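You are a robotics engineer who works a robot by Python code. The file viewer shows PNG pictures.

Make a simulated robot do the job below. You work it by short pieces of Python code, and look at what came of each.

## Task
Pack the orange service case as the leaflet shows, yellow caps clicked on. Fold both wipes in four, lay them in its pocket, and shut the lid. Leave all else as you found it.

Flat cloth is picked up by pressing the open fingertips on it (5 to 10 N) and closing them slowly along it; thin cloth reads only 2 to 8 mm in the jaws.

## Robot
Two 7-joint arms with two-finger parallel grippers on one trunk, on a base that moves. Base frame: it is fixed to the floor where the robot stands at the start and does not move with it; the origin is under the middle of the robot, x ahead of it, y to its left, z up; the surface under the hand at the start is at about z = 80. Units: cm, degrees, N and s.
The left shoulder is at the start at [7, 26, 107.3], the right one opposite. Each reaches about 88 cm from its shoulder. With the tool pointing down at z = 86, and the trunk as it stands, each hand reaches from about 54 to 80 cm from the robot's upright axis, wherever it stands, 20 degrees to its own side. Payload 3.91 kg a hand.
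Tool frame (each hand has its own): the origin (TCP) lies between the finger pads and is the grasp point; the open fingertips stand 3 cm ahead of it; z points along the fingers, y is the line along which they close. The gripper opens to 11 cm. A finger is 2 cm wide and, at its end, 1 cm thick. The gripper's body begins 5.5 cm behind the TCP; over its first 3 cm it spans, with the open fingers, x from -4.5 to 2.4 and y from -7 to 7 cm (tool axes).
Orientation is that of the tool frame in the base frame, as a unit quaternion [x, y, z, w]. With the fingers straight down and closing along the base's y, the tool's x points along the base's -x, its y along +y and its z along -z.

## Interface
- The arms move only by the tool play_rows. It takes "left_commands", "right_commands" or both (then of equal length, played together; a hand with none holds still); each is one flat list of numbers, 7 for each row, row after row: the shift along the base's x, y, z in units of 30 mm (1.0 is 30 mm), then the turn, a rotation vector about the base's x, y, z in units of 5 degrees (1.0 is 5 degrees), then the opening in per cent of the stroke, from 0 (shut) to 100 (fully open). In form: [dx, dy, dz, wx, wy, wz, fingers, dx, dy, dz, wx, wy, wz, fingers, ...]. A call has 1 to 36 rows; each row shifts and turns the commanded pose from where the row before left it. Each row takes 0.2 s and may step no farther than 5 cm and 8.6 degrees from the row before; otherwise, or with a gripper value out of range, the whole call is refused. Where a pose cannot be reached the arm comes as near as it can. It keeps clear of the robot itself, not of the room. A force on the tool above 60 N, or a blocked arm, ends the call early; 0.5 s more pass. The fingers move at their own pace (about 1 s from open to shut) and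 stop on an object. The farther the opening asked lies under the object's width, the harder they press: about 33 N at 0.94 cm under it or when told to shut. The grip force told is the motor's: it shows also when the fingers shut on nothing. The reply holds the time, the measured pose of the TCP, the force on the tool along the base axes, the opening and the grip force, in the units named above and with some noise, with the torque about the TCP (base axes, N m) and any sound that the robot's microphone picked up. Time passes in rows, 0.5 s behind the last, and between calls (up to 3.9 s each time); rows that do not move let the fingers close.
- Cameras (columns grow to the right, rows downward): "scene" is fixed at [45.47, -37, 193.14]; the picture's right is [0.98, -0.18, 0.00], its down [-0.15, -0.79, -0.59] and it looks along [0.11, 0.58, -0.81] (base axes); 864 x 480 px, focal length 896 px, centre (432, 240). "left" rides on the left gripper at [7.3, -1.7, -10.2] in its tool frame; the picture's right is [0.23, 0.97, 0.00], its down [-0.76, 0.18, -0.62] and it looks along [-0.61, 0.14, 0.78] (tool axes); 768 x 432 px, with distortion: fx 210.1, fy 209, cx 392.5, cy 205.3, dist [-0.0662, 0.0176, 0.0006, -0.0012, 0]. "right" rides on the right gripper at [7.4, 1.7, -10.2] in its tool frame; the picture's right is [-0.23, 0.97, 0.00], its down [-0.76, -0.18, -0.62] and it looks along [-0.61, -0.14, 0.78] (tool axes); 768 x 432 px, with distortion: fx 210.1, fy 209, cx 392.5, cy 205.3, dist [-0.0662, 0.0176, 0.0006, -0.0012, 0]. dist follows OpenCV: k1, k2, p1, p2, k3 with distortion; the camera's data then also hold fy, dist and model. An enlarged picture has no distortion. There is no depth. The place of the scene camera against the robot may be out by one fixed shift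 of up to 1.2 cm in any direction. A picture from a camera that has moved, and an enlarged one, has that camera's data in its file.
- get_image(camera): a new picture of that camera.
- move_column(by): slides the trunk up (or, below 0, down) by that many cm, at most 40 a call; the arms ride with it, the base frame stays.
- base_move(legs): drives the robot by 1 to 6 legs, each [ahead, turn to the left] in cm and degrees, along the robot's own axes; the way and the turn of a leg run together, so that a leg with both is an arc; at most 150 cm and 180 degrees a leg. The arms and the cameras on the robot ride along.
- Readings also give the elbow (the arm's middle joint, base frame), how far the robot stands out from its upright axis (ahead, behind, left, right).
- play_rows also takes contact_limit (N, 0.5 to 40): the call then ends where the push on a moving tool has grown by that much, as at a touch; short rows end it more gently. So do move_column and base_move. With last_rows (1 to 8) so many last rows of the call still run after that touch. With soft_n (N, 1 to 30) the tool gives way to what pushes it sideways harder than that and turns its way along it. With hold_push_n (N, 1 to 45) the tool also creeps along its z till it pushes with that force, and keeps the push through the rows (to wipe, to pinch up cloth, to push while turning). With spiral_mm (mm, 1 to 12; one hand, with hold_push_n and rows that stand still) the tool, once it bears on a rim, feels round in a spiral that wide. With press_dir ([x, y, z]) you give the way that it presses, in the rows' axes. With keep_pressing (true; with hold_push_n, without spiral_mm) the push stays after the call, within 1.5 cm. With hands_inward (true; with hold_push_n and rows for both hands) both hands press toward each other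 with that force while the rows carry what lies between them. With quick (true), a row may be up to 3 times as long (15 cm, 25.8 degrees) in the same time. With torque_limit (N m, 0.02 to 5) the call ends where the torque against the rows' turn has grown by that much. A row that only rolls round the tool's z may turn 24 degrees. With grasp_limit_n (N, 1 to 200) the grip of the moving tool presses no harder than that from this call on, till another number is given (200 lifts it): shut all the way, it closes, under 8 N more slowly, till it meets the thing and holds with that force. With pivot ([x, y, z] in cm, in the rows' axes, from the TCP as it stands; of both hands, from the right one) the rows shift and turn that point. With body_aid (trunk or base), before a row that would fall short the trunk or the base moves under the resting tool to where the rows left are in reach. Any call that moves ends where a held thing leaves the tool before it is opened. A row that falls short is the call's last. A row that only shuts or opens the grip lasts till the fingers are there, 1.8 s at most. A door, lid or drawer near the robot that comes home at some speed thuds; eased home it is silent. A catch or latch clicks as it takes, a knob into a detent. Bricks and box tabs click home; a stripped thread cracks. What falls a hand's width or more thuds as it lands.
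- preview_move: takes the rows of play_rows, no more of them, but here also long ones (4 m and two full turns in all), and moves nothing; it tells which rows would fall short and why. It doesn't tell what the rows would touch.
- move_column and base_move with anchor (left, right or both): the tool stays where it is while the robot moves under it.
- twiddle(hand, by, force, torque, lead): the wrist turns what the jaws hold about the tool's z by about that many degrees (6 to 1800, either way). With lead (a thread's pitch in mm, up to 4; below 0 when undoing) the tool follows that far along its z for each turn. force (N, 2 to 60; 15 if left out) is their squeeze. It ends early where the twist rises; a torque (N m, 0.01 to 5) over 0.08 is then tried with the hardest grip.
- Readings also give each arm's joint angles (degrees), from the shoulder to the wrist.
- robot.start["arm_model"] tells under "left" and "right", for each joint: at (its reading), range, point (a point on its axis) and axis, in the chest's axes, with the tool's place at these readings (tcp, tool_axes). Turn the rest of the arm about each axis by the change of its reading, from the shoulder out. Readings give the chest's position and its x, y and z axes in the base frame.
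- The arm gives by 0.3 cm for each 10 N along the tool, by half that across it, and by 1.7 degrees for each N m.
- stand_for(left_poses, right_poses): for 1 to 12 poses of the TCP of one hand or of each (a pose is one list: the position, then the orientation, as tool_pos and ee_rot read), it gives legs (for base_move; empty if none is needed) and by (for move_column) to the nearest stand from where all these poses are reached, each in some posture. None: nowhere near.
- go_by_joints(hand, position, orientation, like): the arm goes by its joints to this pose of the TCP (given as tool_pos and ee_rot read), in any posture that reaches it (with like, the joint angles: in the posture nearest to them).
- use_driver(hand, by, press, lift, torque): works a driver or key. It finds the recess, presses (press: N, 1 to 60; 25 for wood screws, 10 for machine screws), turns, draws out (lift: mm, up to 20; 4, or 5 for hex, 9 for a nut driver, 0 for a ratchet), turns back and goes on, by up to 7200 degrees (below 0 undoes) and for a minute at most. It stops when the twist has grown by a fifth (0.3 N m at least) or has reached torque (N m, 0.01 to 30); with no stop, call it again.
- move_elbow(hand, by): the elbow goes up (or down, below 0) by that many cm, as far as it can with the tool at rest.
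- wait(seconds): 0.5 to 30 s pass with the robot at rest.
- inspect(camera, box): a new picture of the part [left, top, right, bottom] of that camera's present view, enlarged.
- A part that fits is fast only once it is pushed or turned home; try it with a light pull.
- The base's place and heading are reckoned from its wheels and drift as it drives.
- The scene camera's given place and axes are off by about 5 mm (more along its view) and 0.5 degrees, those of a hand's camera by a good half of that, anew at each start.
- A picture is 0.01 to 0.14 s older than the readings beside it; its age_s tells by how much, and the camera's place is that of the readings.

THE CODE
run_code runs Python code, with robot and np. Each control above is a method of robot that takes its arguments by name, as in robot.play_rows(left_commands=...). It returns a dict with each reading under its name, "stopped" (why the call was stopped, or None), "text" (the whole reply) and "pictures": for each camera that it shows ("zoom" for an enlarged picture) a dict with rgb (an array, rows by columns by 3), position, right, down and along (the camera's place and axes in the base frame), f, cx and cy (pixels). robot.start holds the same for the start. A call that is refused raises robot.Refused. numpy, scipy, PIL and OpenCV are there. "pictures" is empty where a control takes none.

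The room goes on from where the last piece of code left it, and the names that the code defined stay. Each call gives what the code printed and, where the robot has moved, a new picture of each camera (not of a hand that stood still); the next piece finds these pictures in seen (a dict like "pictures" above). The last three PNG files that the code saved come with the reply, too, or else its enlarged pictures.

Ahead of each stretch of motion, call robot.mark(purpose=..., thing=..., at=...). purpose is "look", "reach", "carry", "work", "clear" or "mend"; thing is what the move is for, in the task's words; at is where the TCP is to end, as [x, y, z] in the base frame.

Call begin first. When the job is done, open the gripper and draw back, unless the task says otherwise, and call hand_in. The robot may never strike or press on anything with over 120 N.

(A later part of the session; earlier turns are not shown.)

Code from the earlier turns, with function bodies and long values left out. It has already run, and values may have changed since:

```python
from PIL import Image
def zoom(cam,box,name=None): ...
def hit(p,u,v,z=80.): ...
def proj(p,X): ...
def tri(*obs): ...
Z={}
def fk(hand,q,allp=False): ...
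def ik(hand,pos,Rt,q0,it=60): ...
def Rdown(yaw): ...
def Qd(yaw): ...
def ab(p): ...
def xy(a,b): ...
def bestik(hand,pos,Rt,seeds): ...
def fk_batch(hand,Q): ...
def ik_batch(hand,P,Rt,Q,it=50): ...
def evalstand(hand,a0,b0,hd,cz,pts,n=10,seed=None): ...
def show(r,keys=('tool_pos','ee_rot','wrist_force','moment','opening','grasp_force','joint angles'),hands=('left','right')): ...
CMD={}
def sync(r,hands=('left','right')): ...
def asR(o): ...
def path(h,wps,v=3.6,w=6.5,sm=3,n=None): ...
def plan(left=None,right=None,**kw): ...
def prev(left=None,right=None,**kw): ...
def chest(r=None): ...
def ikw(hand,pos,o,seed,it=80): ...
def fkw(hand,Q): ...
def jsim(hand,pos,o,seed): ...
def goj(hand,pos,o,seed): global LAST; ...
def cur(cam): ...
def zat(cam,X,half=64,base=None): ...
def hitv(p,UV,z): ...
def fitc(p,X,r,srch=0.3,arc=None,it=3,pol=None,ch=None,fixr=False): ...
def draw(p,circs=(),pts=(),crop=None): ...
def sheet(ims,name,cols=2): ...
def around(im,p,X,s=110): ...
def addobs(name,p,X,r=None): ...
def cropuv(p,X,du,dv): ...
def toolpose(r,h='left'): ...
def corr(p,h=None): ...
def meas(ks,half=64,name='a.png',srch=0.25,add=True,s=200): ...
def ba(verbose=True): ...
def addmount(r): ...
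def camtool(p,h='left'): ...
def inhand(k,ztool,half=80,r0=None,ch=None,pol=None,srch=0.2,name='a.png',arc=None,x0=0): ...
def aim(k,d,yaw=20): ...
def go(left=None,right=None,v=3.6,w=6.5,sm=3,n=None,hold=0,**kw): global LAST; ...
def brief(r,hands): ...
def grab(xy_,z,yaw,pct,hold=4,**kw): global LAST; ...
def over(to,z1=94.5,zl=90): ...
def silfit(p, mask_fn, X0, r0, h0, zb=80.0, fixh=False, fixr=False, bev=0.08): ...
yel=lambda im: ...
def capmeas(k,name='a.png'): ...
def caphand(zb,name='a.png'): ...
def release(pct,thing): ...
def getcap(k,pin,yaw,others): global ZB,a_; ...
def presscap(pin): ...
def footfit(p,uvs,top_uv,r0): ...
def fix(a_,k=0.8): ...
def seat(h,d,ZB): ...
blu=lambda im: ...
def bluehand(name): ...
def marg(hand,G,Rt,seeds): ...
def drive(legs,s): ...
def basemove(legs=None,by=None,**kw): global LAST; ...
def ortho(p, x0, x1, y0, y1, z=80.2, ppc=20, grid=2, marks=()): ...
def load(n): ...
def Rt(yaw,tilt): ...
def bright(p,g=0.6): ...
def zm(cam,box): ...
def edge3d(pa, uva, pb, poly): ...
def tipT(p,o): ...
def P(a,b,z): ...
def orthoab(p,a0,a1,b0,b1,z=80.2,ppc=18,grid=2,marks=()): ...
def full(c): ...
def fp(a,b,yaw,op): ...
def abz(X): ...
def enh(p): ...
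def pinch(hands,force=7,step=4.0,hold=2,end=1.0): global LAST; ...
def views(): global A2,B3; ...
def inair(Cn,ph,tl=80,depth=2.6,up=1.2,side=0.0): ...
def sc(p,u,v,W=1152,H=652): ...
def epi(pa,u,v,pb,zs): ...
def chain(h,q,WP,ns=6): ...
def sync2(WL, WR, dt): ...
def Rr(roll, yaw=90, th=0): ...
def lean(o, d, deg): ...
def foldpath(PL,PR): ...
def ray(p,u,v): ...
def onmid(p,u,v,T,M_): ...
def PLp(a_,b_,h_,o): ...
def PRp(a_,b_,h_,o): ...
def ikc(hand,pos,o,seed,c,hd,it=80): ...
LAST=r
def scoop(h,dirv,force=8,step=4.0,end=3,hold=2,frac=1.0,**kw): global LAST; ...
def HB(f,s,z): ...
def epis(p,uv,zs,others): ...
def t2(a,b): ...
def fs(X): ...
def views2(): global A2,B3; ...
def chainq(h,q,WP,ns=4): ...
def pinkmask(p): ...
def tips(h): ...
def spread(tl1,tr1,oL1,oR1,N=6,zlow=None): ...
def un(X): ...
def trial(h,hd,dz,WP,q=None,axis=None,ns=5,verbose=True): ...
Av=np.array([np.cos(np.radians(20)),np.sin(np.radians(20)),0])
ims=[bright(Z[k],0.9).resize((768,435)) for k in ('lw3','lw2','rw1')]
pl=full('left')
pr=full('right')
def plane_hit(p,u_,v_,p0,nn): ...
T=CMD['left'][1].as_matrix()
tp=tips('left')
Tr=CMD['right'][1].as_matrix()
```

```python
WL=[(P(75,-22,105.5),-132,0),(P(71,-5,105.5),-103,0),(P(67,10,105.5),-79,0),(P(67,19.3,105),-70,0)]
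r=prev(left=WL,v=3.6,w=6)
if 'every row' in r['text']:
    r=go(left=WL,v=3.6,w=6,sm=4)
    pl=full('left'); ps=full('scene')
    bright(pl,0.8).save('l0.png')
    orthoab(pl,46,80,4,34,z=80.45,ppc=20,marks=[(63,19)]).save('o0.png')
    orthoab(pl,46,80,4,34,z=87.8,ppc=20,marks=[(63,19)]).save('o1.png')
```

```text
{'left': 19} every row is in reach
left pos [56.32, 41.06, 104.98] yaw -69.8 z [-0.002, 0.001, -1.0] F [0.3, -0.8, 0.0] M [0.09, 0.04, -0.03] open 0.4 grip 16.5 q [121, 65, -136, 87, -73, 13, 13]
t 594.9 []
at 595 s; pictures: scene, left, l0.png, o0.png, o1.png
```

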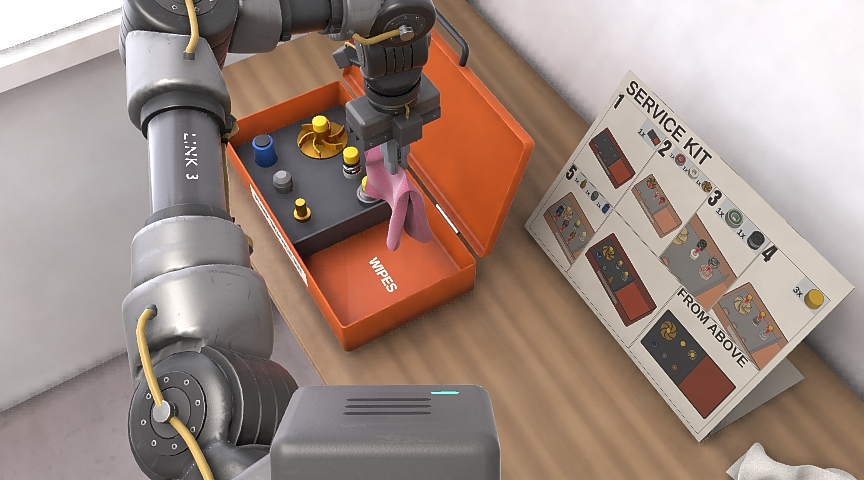

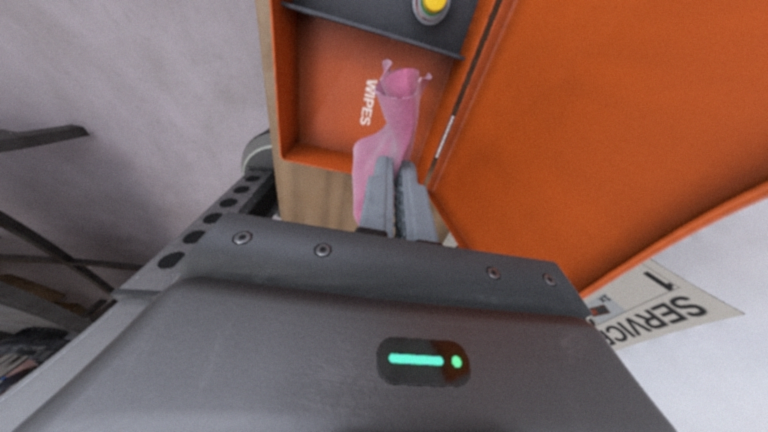

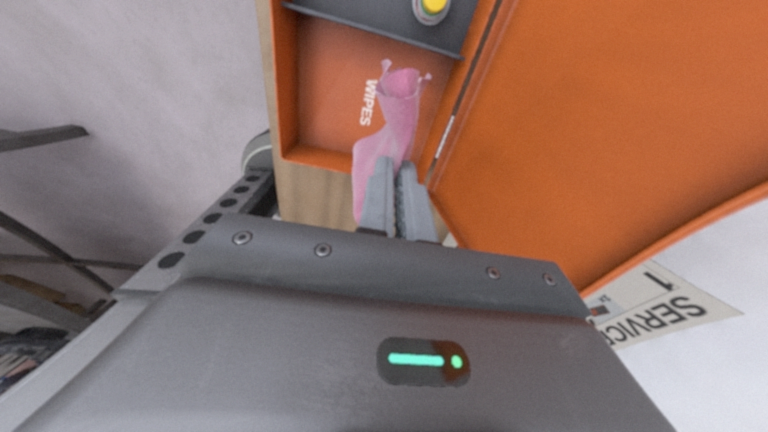

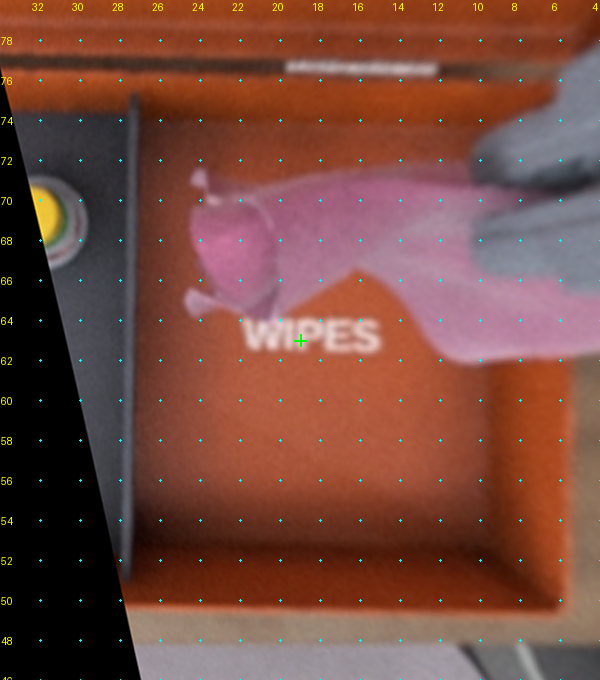

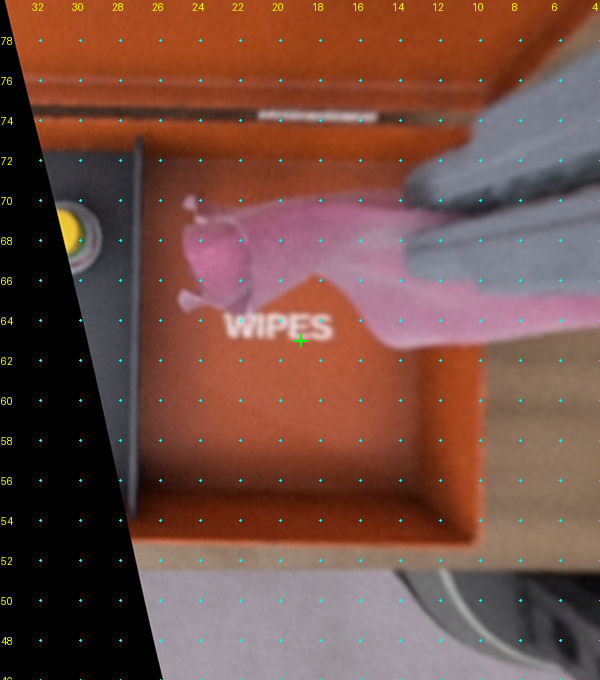

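```python
zs=zm('scene',[310,130,490,270]); zl=zm('left',[320,30,480,170])
print(zs['rgb'].shape, zl['rgb'].shape)
bright(zs,0.9).save('z0.png'); bright(zl,0.9).save('z1.png')
```

```text
(480, 864, 3) (435, 768, 3)
at 595 s; pictures: z0.png, z1.png
```

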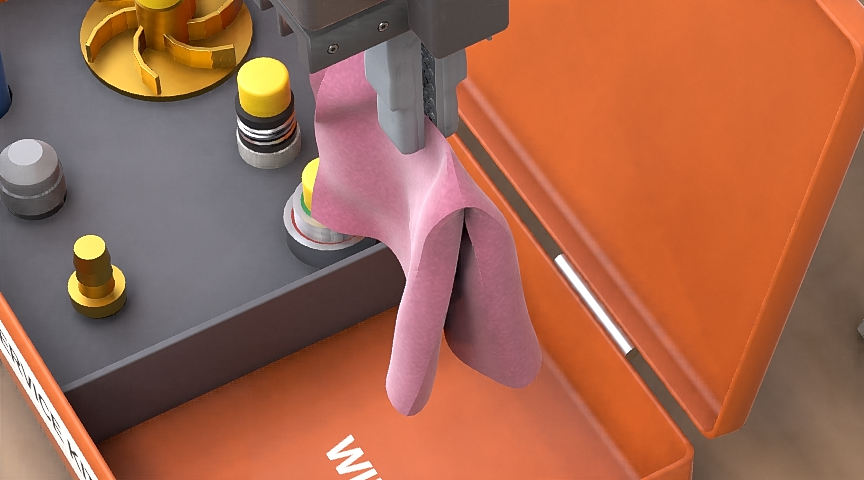

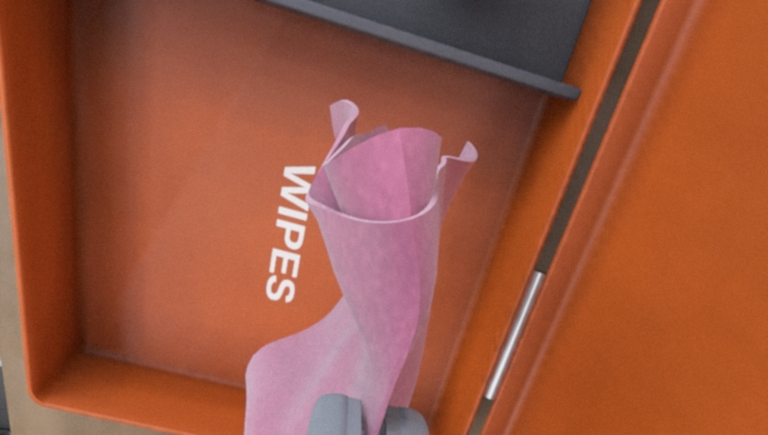

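```python
X,e=tri((zs,315,222),(zl,345,102)); print('F far',np.round(ab(X),1),round(X[2],1),np.round(e,2))
for nm,uv in (('F crease',(405,412)),('B crease',(520,385)),('F mid',(405,272))):
    for z_ in (89,90,91):
        print(nm,z_,np.round(ab(hit(zs,*uv,z_)),1))
for uv in ((470,148),(345,102),(400,128)):
    for z_ in (90,97): print(uv,z_,np.round(ab(hit(zl,*uv,z_)),1))
print('tips',np.round(ab(tips('left')),1),tips('left')[2]); print(np.round(ab(hit(zs,432,140,102)),1))
for uv in ((712,432),(858,62)): print(np.round(ab(hit(zs,*uv,87.8 if uv[0]<800 else 109)),1))
```

```text
F far [64.5 25.4] 91.7 [0.69 0.69]
F crease 89 [63.2 16.8]
F crease 90 [62.9 16.2]
F crease 91 [62.5 15.5]
B crease 89 [68.  15.6]
B crease 90 [67.6 14.9]
B crease 91 [67.3 14.3]
F mid 89 [66.8 23.3]
F mid 90 [66.4 22.6]
F mid 91 [66.1 21.9]
(470, 148) 90 [69.6 24.8]
(470, 148) 97 [68.4 25.2]
(345, 102) 90 [65.1 25.1]
(345, 102) 97 [65.2 25.4]
(400, 128) 90 [67.1 24.8]
(400, 128) 97 [66.6 25.2]
tips [67.  19.3] 102.0
[66.3 19.3]
[74.2 10.1]
[78.9  9.3]
at 595 s; pictures: none, as the robot has not moved
```

```python
def PT(a_,b_,z_,o): return tipT(P(a_,b_,z_),o)
bb=19.0
prof=[(70.3,98.5,8,2.4),(72.3,94.4,12,2.0),(70.5,93.1,12,1.3),(67.5,92.6,12,1.4),(64,91.2,12,1.5),(61,88.7,10,1.5),(58.7,85.5,7,1.4),(57.5,82.8,5,1.2),(57.2,81.8,5,1.0)]
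WL=[]
for a_,z_,l_,v_ in prof:
    o=lean(-70,-Av,l_); WL.append((PT(a_,bb,z_,o),o,0,v_))
r=prev(left=WL,w=5,sm=2)
if 'every row' in r['text']:
    robot.mark(purpose='carry',thing='pink wipe',at=[float(x) for x in WL[-1][0]])
    r=go(left=WL,w=5,sm=2)
    pl=full('left'); bright(pl,0.8).save('l0.png')
    zs=zm('scene',[290,190,490,350]); bright(zs,0.9).save('z0.png')
    orthoab(pl,48,78,6,32,z=81,ppc=22).save('o0.png')
```

```text
{'left': 21} every row is in reach
left pos [46.97, 37.21, 84.83] yaw -69.9 z [0.086, 0.035, -0.996] F [-0.6, -1.1, 2.2] M [0.03, 0.06, 0.0] open 0.4 grip 16.7 q [84, 78, -126, 94, -42, -5, 9]
t 599.8 []
at 600 s; pictures: scene, left, l0.png, z0.png, o0.png
```

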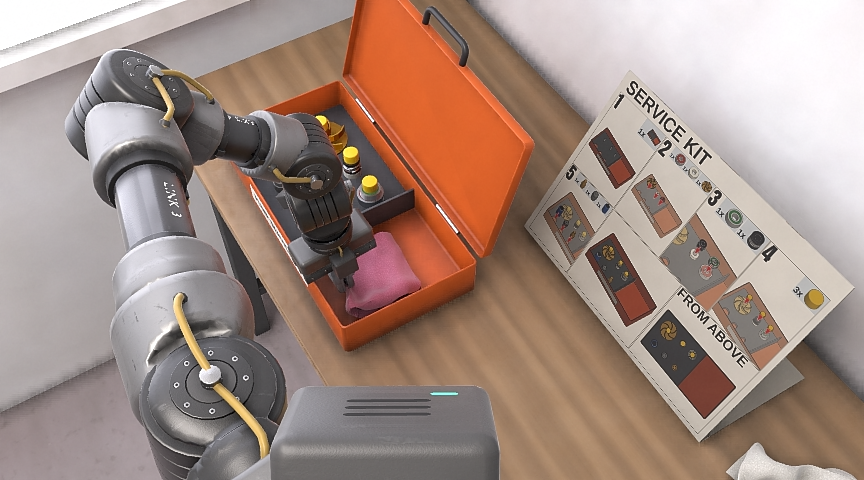

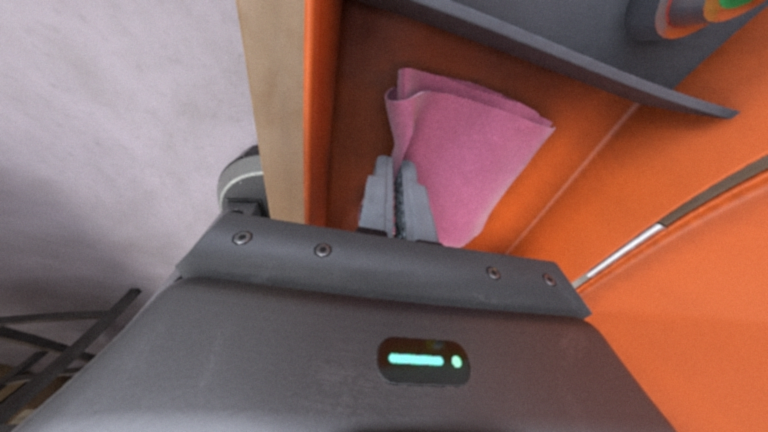

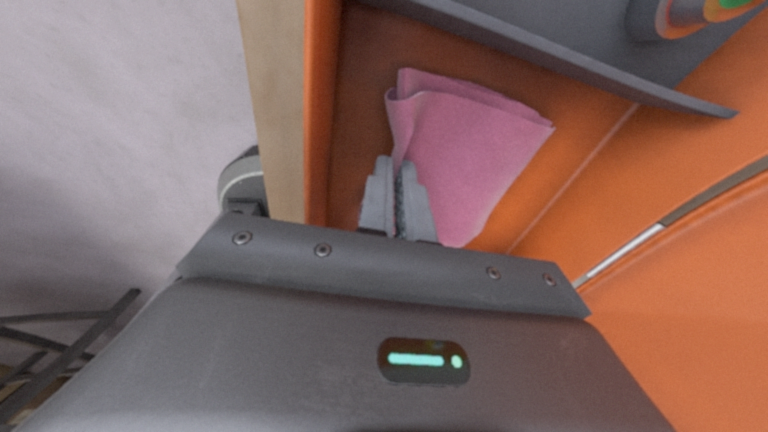

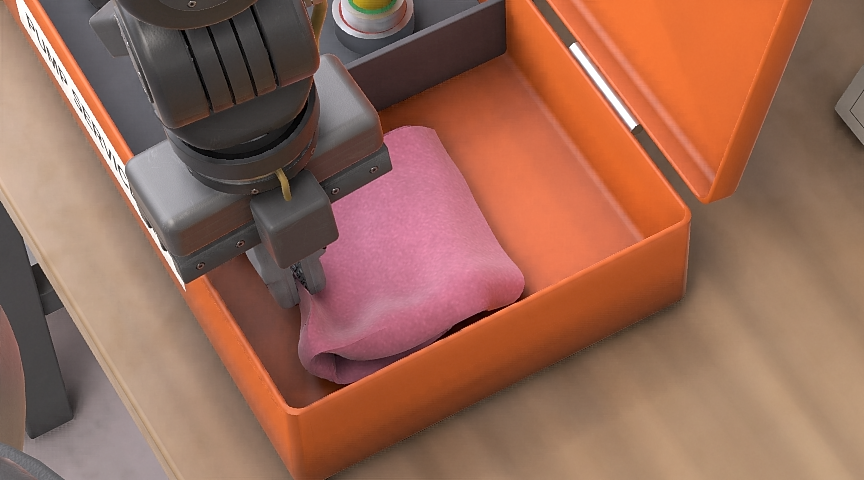

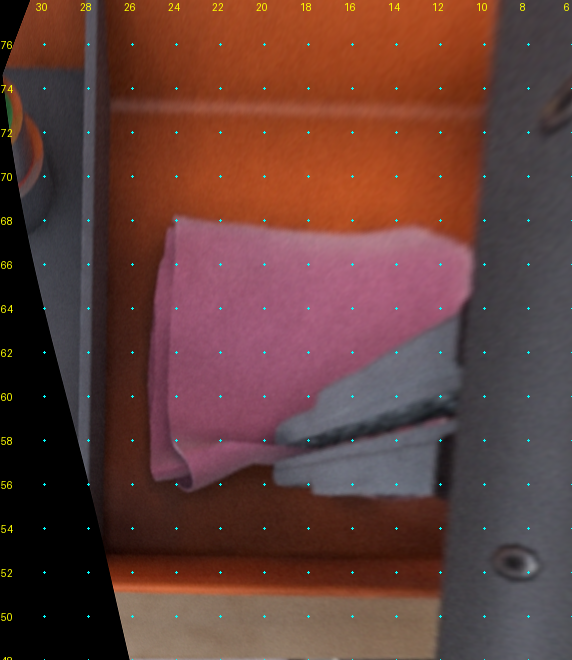

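```python
zs=zm('scene',[335,220,440,325]); bright(zs,0.9).save('z0.png')
zl=zm('left',[370,50,580,260]); bright(zl,0.7).save('z1.png')
```

```text
at 600 s; pictures: z0.png, z1.png
```

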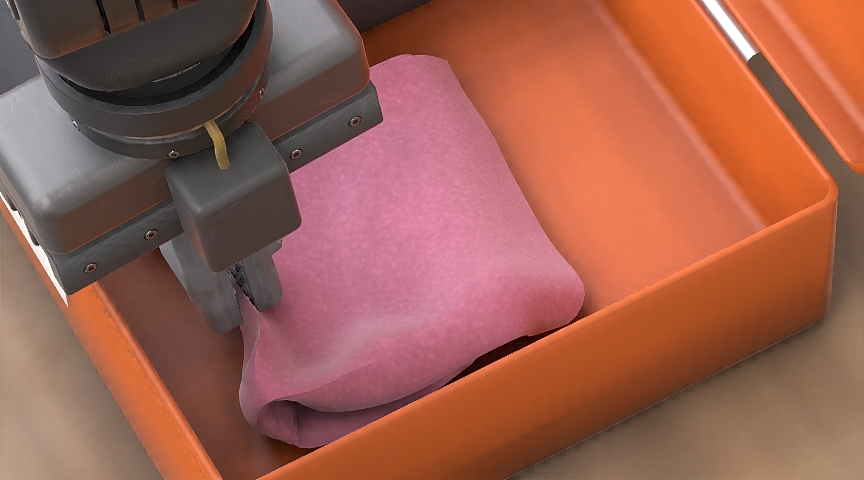

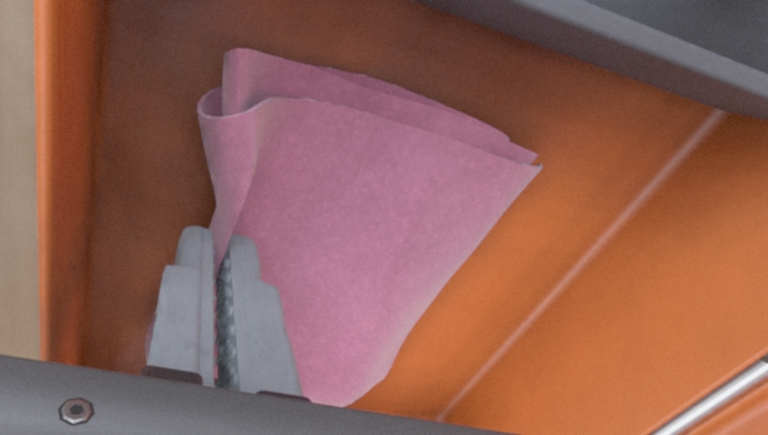

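```python
o5=lean(-70,-Av,4); o0=asR(-70)
WL=[(PT(56.8,bb,82.0,o5),o5,22,0.25),(PT(56.8,bb,84.5,o0),o0,24,1.2),(PT(58.5,bb,91,o0),o0,26,2.5),(PT(61,bb-1,96,o0),o0,30,3)]
r=prev(left=WL,w=5,sm=2)
if 'every row' in r['text']:
    robot.mark(purpose='clear',thing='pink wipe',at=[float(x) for x in WL[-1][0]])
    r=go(left=WL,w=5,sm=2)
    pl=full('left')
    zs=zm('scene',[290,190,490,350]); bright(zs,0.9).save('z0.png')
    zl=zm('left',[290,20,540,210]); bright(zl,0.7).save('z1.png')
    orthoab(pl,48,78,6,32,z=81,ppc=22).save('o0.png')
```

```text
{'left': 10} every row is in reach
left pos [51.17, 37.69, 99.05] yaw -69.8 z [0.001, 0.002, -1.0] F [0.0, -0.8, 0.0] M [0.09, 0.01, 0.0] open 3.33 grip 0.0 q [102, 78, -114, 98, -76, 0, 14]
t 602.3 []
at 602 s; pictures: scene, left, z0.png, z1.png, o0.png
```

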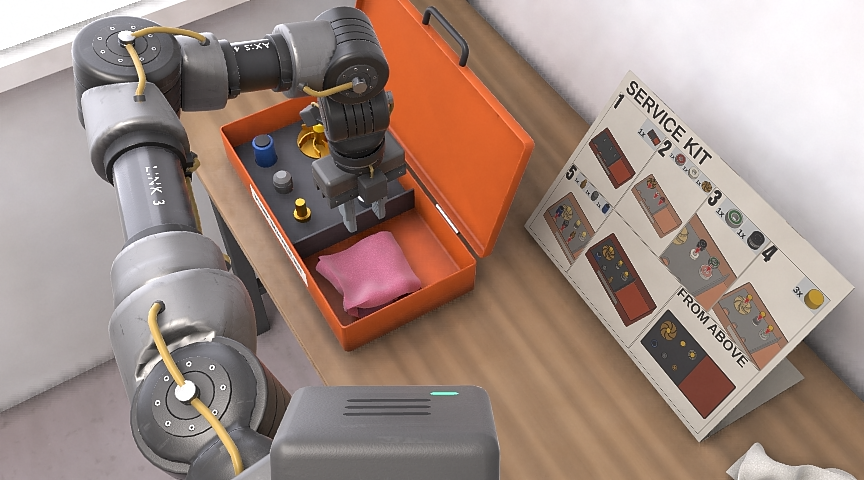

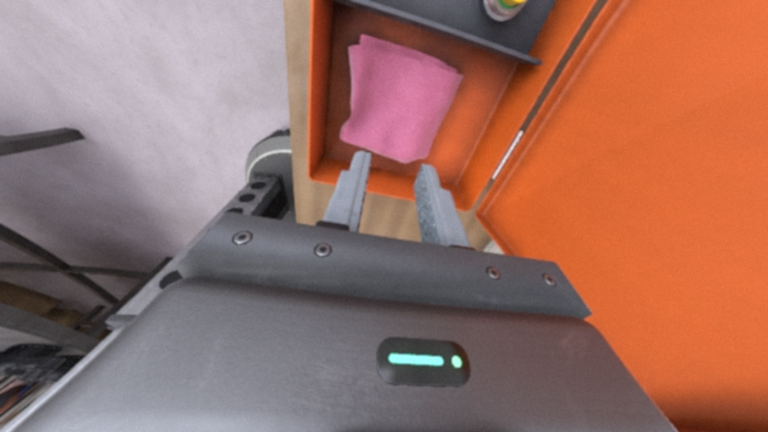

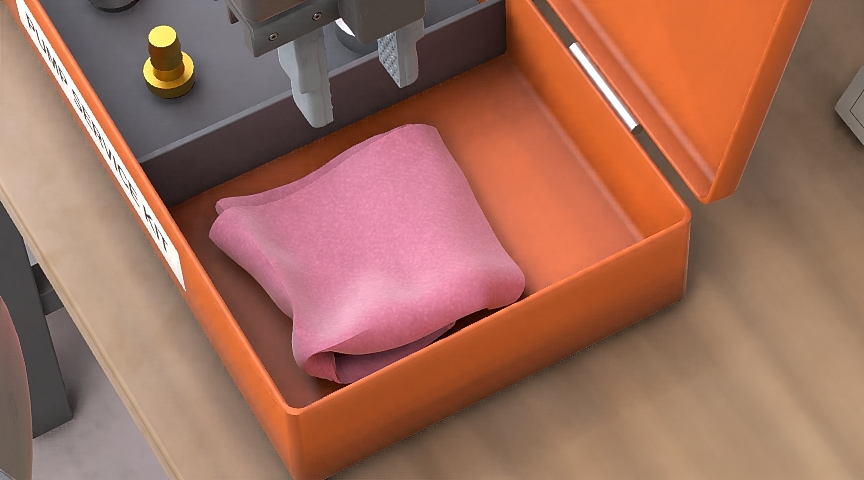

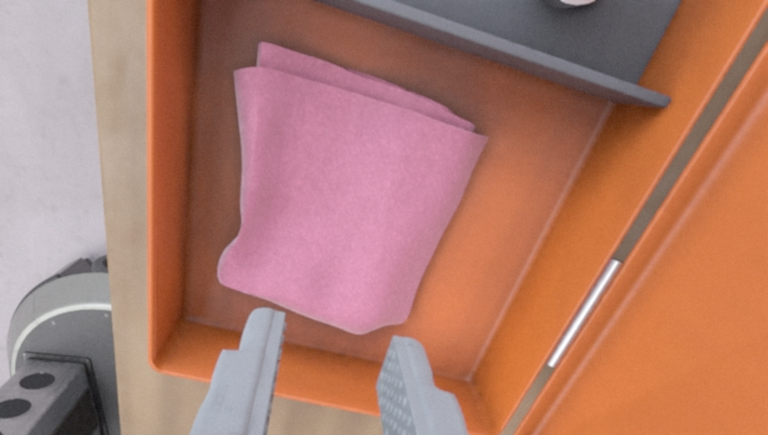

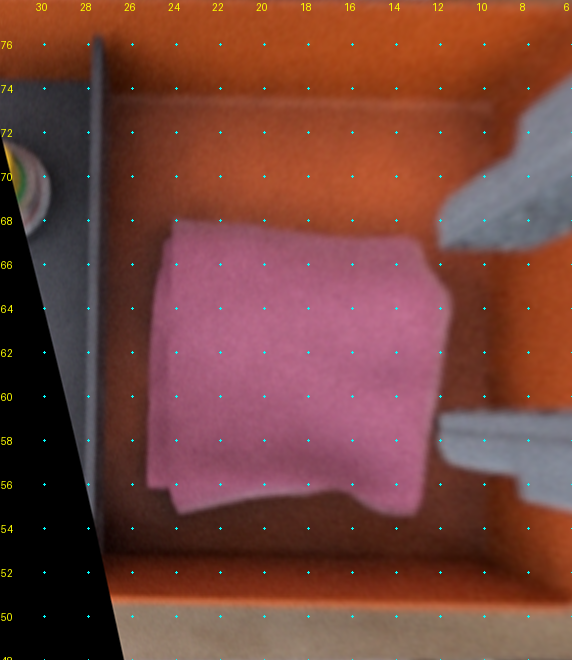

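```python
Z['rw5']=zm('right',[418,25,555,140])
def enh(p,box=None,s=2,lo=40,hi=235):
    a=p['rgb'].astype(float); a=np.clip((a-lo)/(hi-lo),0,1)*255; I=Image.fromarray(a.astype('uint8'))
    if box: I=I.crop(box)
    return I.resize((int(I.size[0]*s),int(I.size[1]*s)),Image.LANCZOS)
for k in ('lw3','lw2','rw1','rw5'): print(k,Z[k]['rgb'].shape,Z[k]['f'],np.round(ab(Z[k]['position']),1),round(Z[k]['position'][2],1))
enh(Z['lw3'],(180,0,580,435),2.4).save('w0.png'); enh(Z['rw5'],(100,0,680,435),2,40,200).save('w1.png'); enh(Z['rw1'],(150,80,600,420),2.6,40,215).save('w2.png')
```

```text
lw3 (435, 768, 3) 508.5 [ 78.7 -32.8] 110.4
lw2 (435, 768, 3) 970.5 [ 72.9 -11.3] 126.3
rw1 (435, 768, 3) 654.6 [ 48.8 -66.9] 116.2
rw5 (435, 768, 3) 717.8 [ 79.8 -64.3] 110.3
at 602 s; pictures: w0.png, w1.png, w2.png
```

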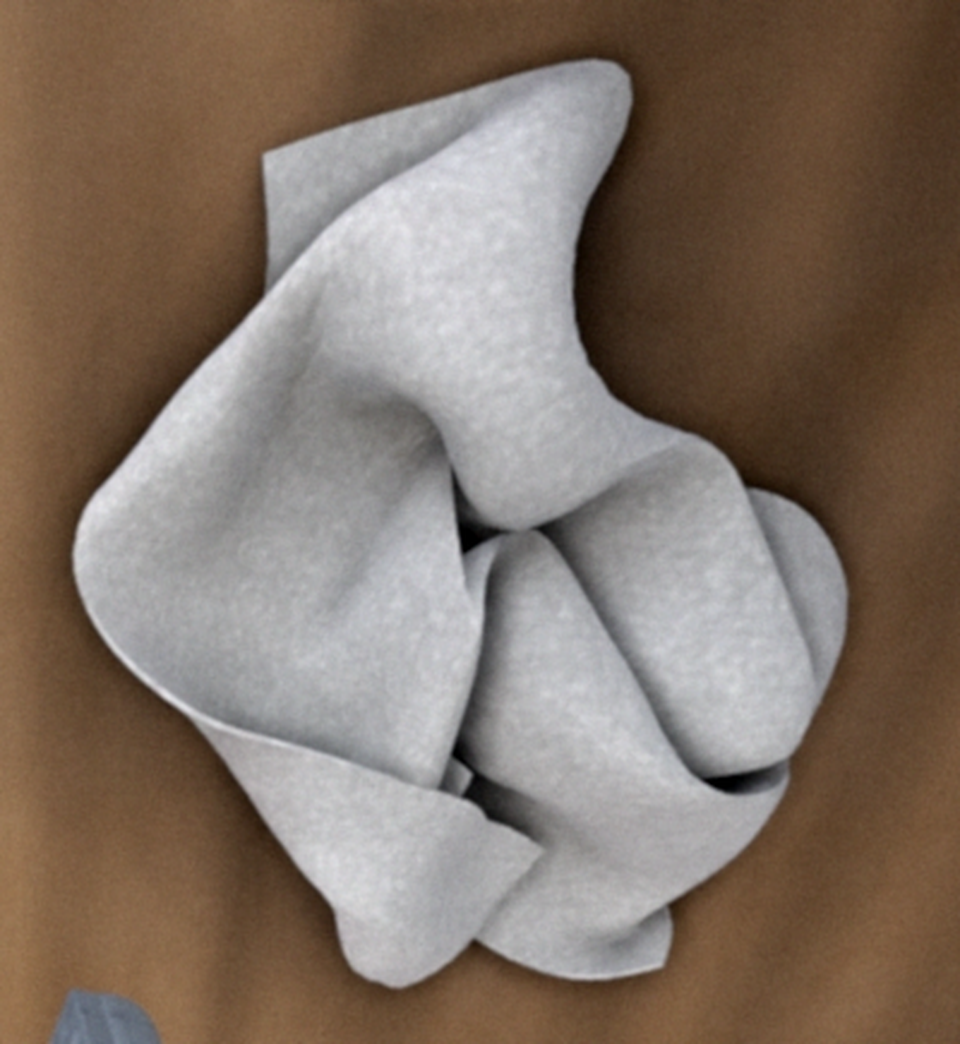

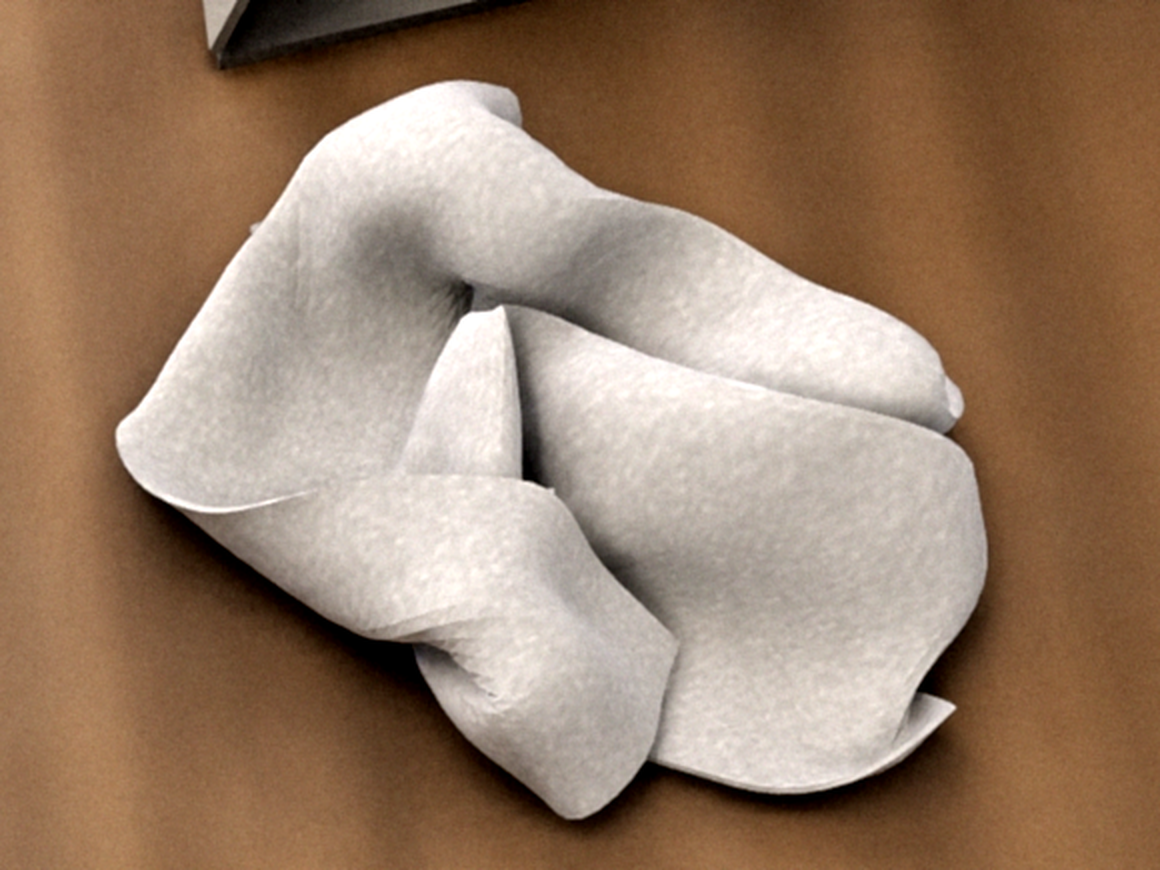

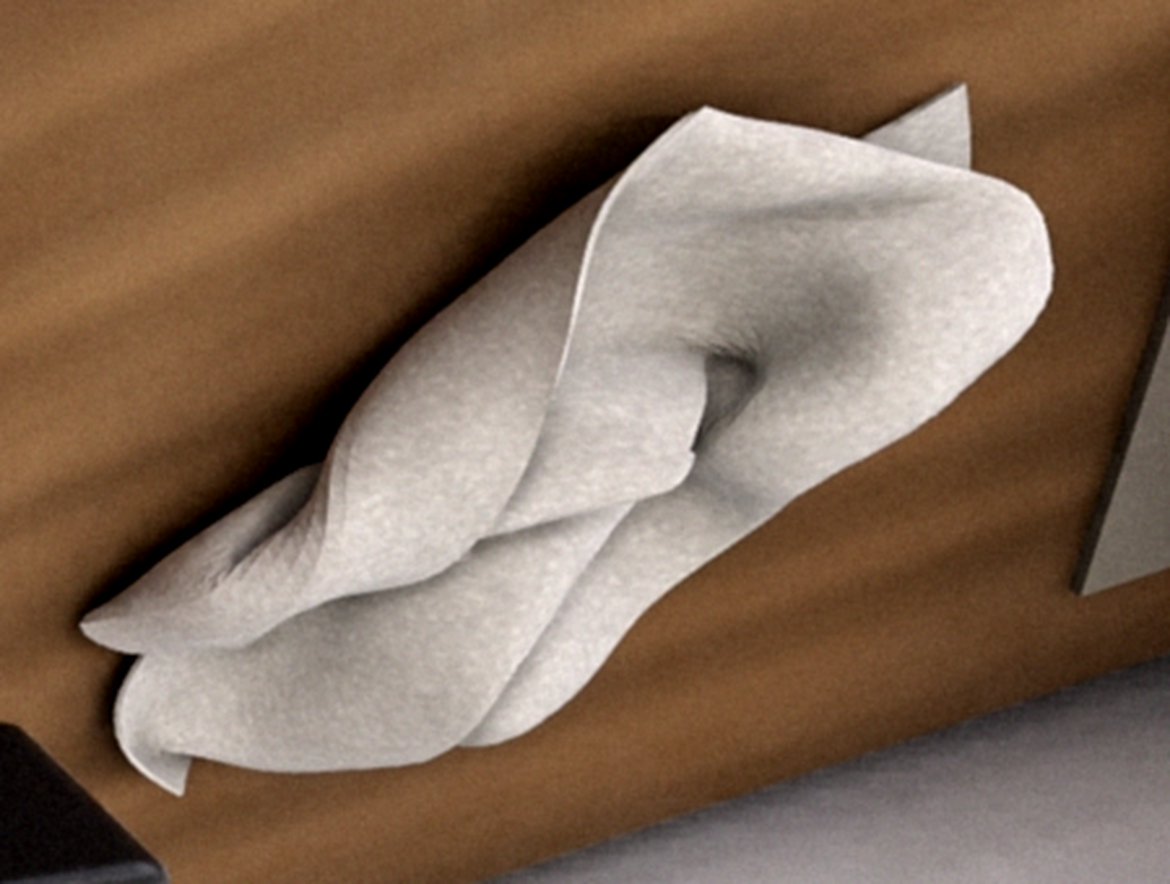

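```python
L3=lambda u_,v_:(Z['lw3'],180+u_/2.4,v_/2.4)
R5=lambda u_,v_:(Z['rw5'],100+u_/2,v_/2)
R1=lambda u_,v_:(Z['rw1'],150+u_/2.6,80+v_/2.6)
def show(nm,*obs):
    X,e=tri(*obs); print(nm,np.round(ab(X),1),round(X[2],1),np.round(e,2)); return X
w1=show('w1',L3(263,155),R1(966,84)); show('w1',L3(263,155),R5(250,228))
w2=show('w2',L3(663,967),R5(955,708),R1(182,796)); show('w2 lr1',L3(663,967),R1(182,796)); show('w2 lr5',L3(663,967),R5(955,708)); show('w2 l2',L3(663,967),(Z['lw2'],459,374))
w3=show('w3',L3(541,850),R5(678,645)); show('w3 l2',L3(541,850),(Z['lw2'],402,322))
t3=show('t3',L3(400,987),R5(575,818),R1(80,627))
h3=show('hem3',L3(485,815),R5(553,490))
show('cup',L3(75,550),R5(117,435),R1(705,106))
show('w2 side hem',L3(668,912),R5(918,692))
show('rim mid',L3(570,978),R5(790,792))
show('rim end',L3(478,940),R5(652,760))
show('peak',L3(500,535),R5(500,307),R1(693,455))
show('far',L3(785,790),R5(970,465))
```

```text
w1 [ 86.3 -31.9] 79.6 [0.1 0.1]
w1 [ 86.3 -32. ] 79.7 [0.1 0.1]
w2 [ 97.4 -48.6] 81.8 [0.33 0.14 0.3 ]
w2 lr1 [ 97.4 -48.6] 81.9 [0.3 0.3]
w2 lr5 [ 97.5 -48.8] 81.9 [0.19 0.19]
w2 l2 [ 99.  -49.9] 80.1 [0.07 0.07]
w3 [ 93.7 -45.7] 81.0 [0.58 0.58]
w3 l2 [ 95.9 -47. ] 78.3 [0.06 0.06]
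t3 [ 91.  -49.3] 80.6 [0.63 0.51 0.28]
hem3 [ 90.8 -43.6] 83.7 [0.59 0.59]
cup [ 82.4 -38. ] 81.0 [0.34 0.23 0.27]
w2 side hem [ 97.6 -47.7] 80.9 [0.31 0.31]
rim mid [ 95.3 -49.3] 80.9 [0.65 0.65]
rim end [ 92.8 -48.1] 80.8 [0.57 0.57]
peak [ 90.7 -38.4] 82.5 [0.34 0.33 0.11]
far [ 98.3 -44.1] 82.6 [0.19 0.19]
at 602 s; pictures: none, as the robot has not moved
```

```python
HD=LAST['robot x, y, heading'][2]
oR=Rt(235,-25)
print('right')
qR=trial('right',HD,0,[(PT(95,-50.5,88,oR),oR),(PT(97.3,-48.5,80.7,oR),oR),(PT(92,-51,100,Rt(260,-10)),Rt(260,-10)),(P(79,-55,124),Rt(290,0)),
   (PT(83,-64,109,Rt(290,-60)),Rt(290,-60)),(PT(73,-64,93.5,Rt(290,-60)),Rt(290,-60)),(PT(61,-64,87,Rt(290,-60)),Rt(290,-60)),(PT(86,-64,81.6,lean(Rt(290,-60),Av,18)),lean(Rt(290,-60),Av,18))])
print('left')
for zc in (101,92):
  qL=trial('left',HD,0,[(PT(66,0,101,Rt(-70,15)),Rt(-70,15)),(PT(74,-28,zc,Rt(-70,60)),Rt(-70,60)),(PT(79,-40,zc,Rt(-70,80)),Rt(-70,80)),(PT(79,-52,zc,Rt(-70,80)),Rt(-70,80)),
   (PT(83,-42,109,-70),-70),(PT(73,-42,93.5,-70),-70),(PT(61,-42,87,-70),-70),(PT(86,-42,81.6,lean(-70,Av,18)),lean(-70,Av,18))])
```

```text
right
hd 26.2 dz 0 start ab [ 77.9 -61.2] 97.73
    [ 94.  -51.2] 90.7 [79, 23, -102, 75, -48, -16, -71] 0.0 35.7
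    [ 96.3 -49.2] 83.4 [70, 14, -99, 55, -42, -12, -83] 0.0 37.2
    [ 91.7 -51.5] 103.0 [102, 16, -118, 76, -58, 15, -80] 0.0 26.3
    [ 79. -55.] 124.0 [136, 18, -125, 104, -62, 38, -92] 0.0 21.7
    [ 83.  -66.6] 110.5 [90, 64, -101, 98, -32, 40, -122] 0.0 25.1
    [ 73.  -66.6] 95.0 [63, 68, -99, 106, -21, 29, -136] 0.0 35.9
    [ 61.  -66.6] 88.5 [45, 72, -100, 114, -10, 20, -148] 0.0 24.1
    [ 86.5 -66.6] 83.0 [62, 33, -111, 39, -19, 70, -127] 0.0 29.8
left
hd 26.2 dz 0 start ab [61. 18.] 99.0
    [66.   0.8] 103.9 [111, 65, -122, 113, -66, 15, 41] 0.0 11.3
    [ 74.  -25.4] 102.5 [76, 48, -96, 104, -30, 27, 55] 0.0 24.9
    [ 79. -37.] 101.5 [62, 31, -87, 87, -18, 34, 53] 0.0 42.9
    [ 79. -49.] 101.5 [61, 17, -86, 82, -17, 25, 55] 0.0 40.1
    [ 83. -42.] 112.0 [115, -13, -122, 69, -62, 36, 78] 0.0 9.6
    [ 73. -42.] 96.5 [98, -9, -117, 91, -62, 7, 93] 0.0 11.6
    [ 61. -42.] 90.0 [87, -10, -118, 108, -64, -11, 110] 0.0 12.6
    [ 86.9 -42. ] 84.5 [79, -18, -147, 25, -1, 71, 108] 15.51 0.0
hd 26.2 dz 0 start ab [61. 18.] 99.0
    [66.   0.8] 103.9 [111, 65, -122, 113, -66, 15, 41] 0.0 11.3
    [ 74.  -25.4] 93.5 [66, 44, -96, 94, -28, 28, 45] 0.0 26.0
    [ 79. -37.] 92.5 [55, 26, -88, 73, -19, 41, 43] 0.0 48.9
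    [ 79. -49.] 92.5 [54, 12, -87, 68, -17, 33, 45] 0.0 35.4
    [ 83. -42.] 112.0 [115, -13, -122, 69, -62, 36, 78] 0.0 9.6
    [ 73. -42.] 96.5 [98, -9, -117, 91, -62, 7, 93] 0.0 11.6
    [ 61. -42.] 90.0 [87, -10, -118, 108, -64, -11, 110] 0.0 12.6
    [ 86.9 -42. ] 84.5 [79, -18, -147, 25, -1, 71, 108] 15.51 0.0
at 602 s; pictures: none, as the robot has not moved
```

```python
oR=Rt(235,-25); zR=oR.as_matrix()[:,2]
gt=P(97.3,-48.5,80.7)
pre=tipT(gt-8*zR,oR)
WR=[(pre+[-3,-4,4],Rt(250,-31),36),(pre,oR,40)]
WL=[(PT(65,2,100,Rt(-70,10)),Rt(-70,10),40),(PT(71,-12,99.5,Rt(-70,30)),Rt(-70,30),45),(PT(75,-24,98,Rt(-70,45)),Rt(-70,45),50)]
r=prev(left=WL,right=WR,v=3.8,w=6)
if 'every row' in r['text']:
    robot.mark(purpose='reach',thing='white wipe',at=[float(x) for x in pre])
    r=go(left=WL,right=WR,v=3.8,w=6)
    pl=full('left'); pr=full('right')
    c=proj(pr,w2[None])[0]; Z['rw6']=zm('right',[int(c[0]-90),max(0,int(c[1]-55)),int(c[0]+90),max(0,int(c[1]-55))+130]); bright(Z['rw6'],0.9).save('z0.png')
    c=proj(pl,w2[None])[0]; print(c); Z['lw6']=zm('left',[int(c[0]-70),max(0,int(c[1]-50)),int(c[0]+70),max(0,int(c[1]-50))+90]); bright(Z['lw6'],0.9).save('z1.png')
```

```text
{'left': 14, 'right': 14} every row is in reach
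left pos [77.93, 4.96, 100.13] yaw -69.9 z [0.239, -0.663, -0.71] F [0.2, -0.6, -0.1] M [0.03, 0.02, 0.0] open 5.51 grip 0.0 q [83, 46, -102, 102, -40, 21, 54]
right pos [105.3, -16.15, 90.68] yaw -124.7 z [0.24, 0.35, -0.906] F [-0.8, -0.6, 0.1] M [0.07, -0.1, -0.01] open 4.46 grip 0.1 q [86, 20, -117, 78, -39, -10, -62]
t 605.8 []
Traceback (most recent call last):
  File "code222", line 11, in <module>
    c=proj(pr,w2[None])[0]; Z['rw6']=zm('right',[int(c[0]-90),max(0,int(c[1]-55)),int(c[0]+90),max(0,int(c[1]-55))+130]); bright(Z['rw6'],0.9).save('z0.png')
                                                     ~^^^
IndexError: invalid index to scalar variable.
at 606 s; pictures: scene, right, left
```

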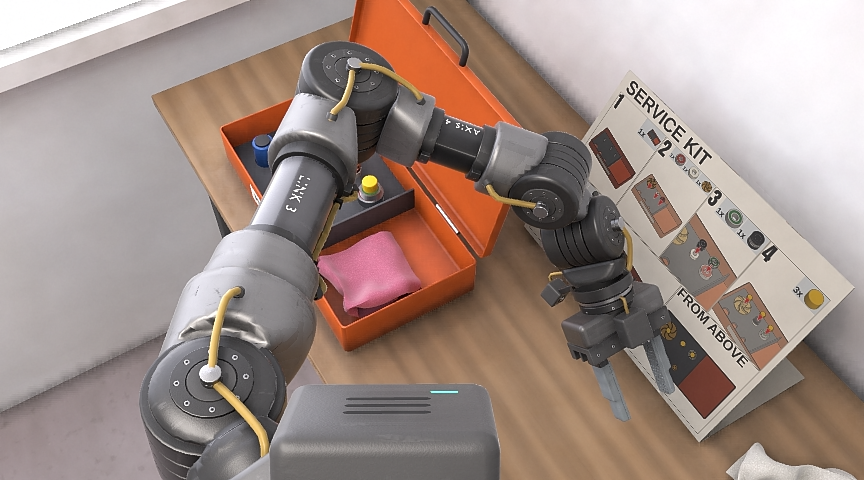

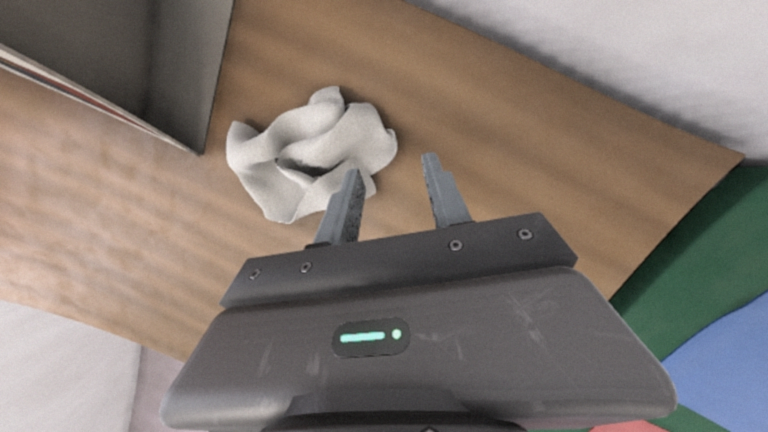

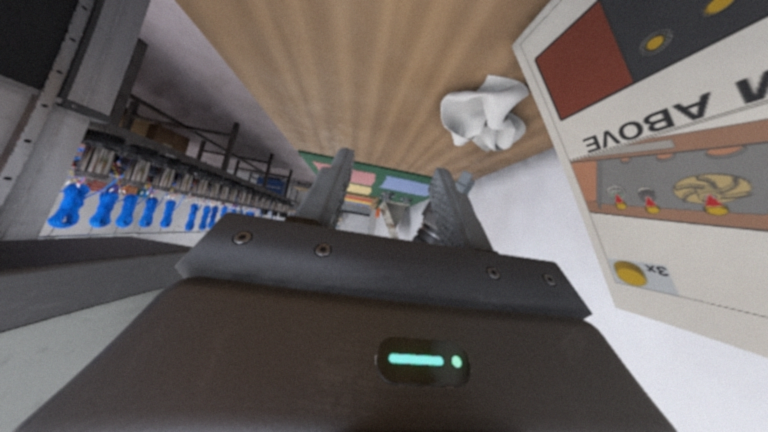

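```python
Z['rw6']=zm('right',[280,80,440,200]); Z['lw6']=zm('left',[425,70,545,160]); Z['rw7']=zm('right',[210,75,420,230])
enh(Z['rw6'],None,1.5,40,220).save('z0.png'); enh(Z['lw6'],None,1.5,40,230).save('z1.png'); enh(Z['rw7'],None,1.5,40,220).save('z2.png')
print(proj(Z['rw6'],w2)*1.5, proj(Z['lw6'],w2)*1.5)
```

```text
[760.95 298.48] [584.59 586.92]
at 606 s; pictures: z0.png, z1.png, z2.png
```

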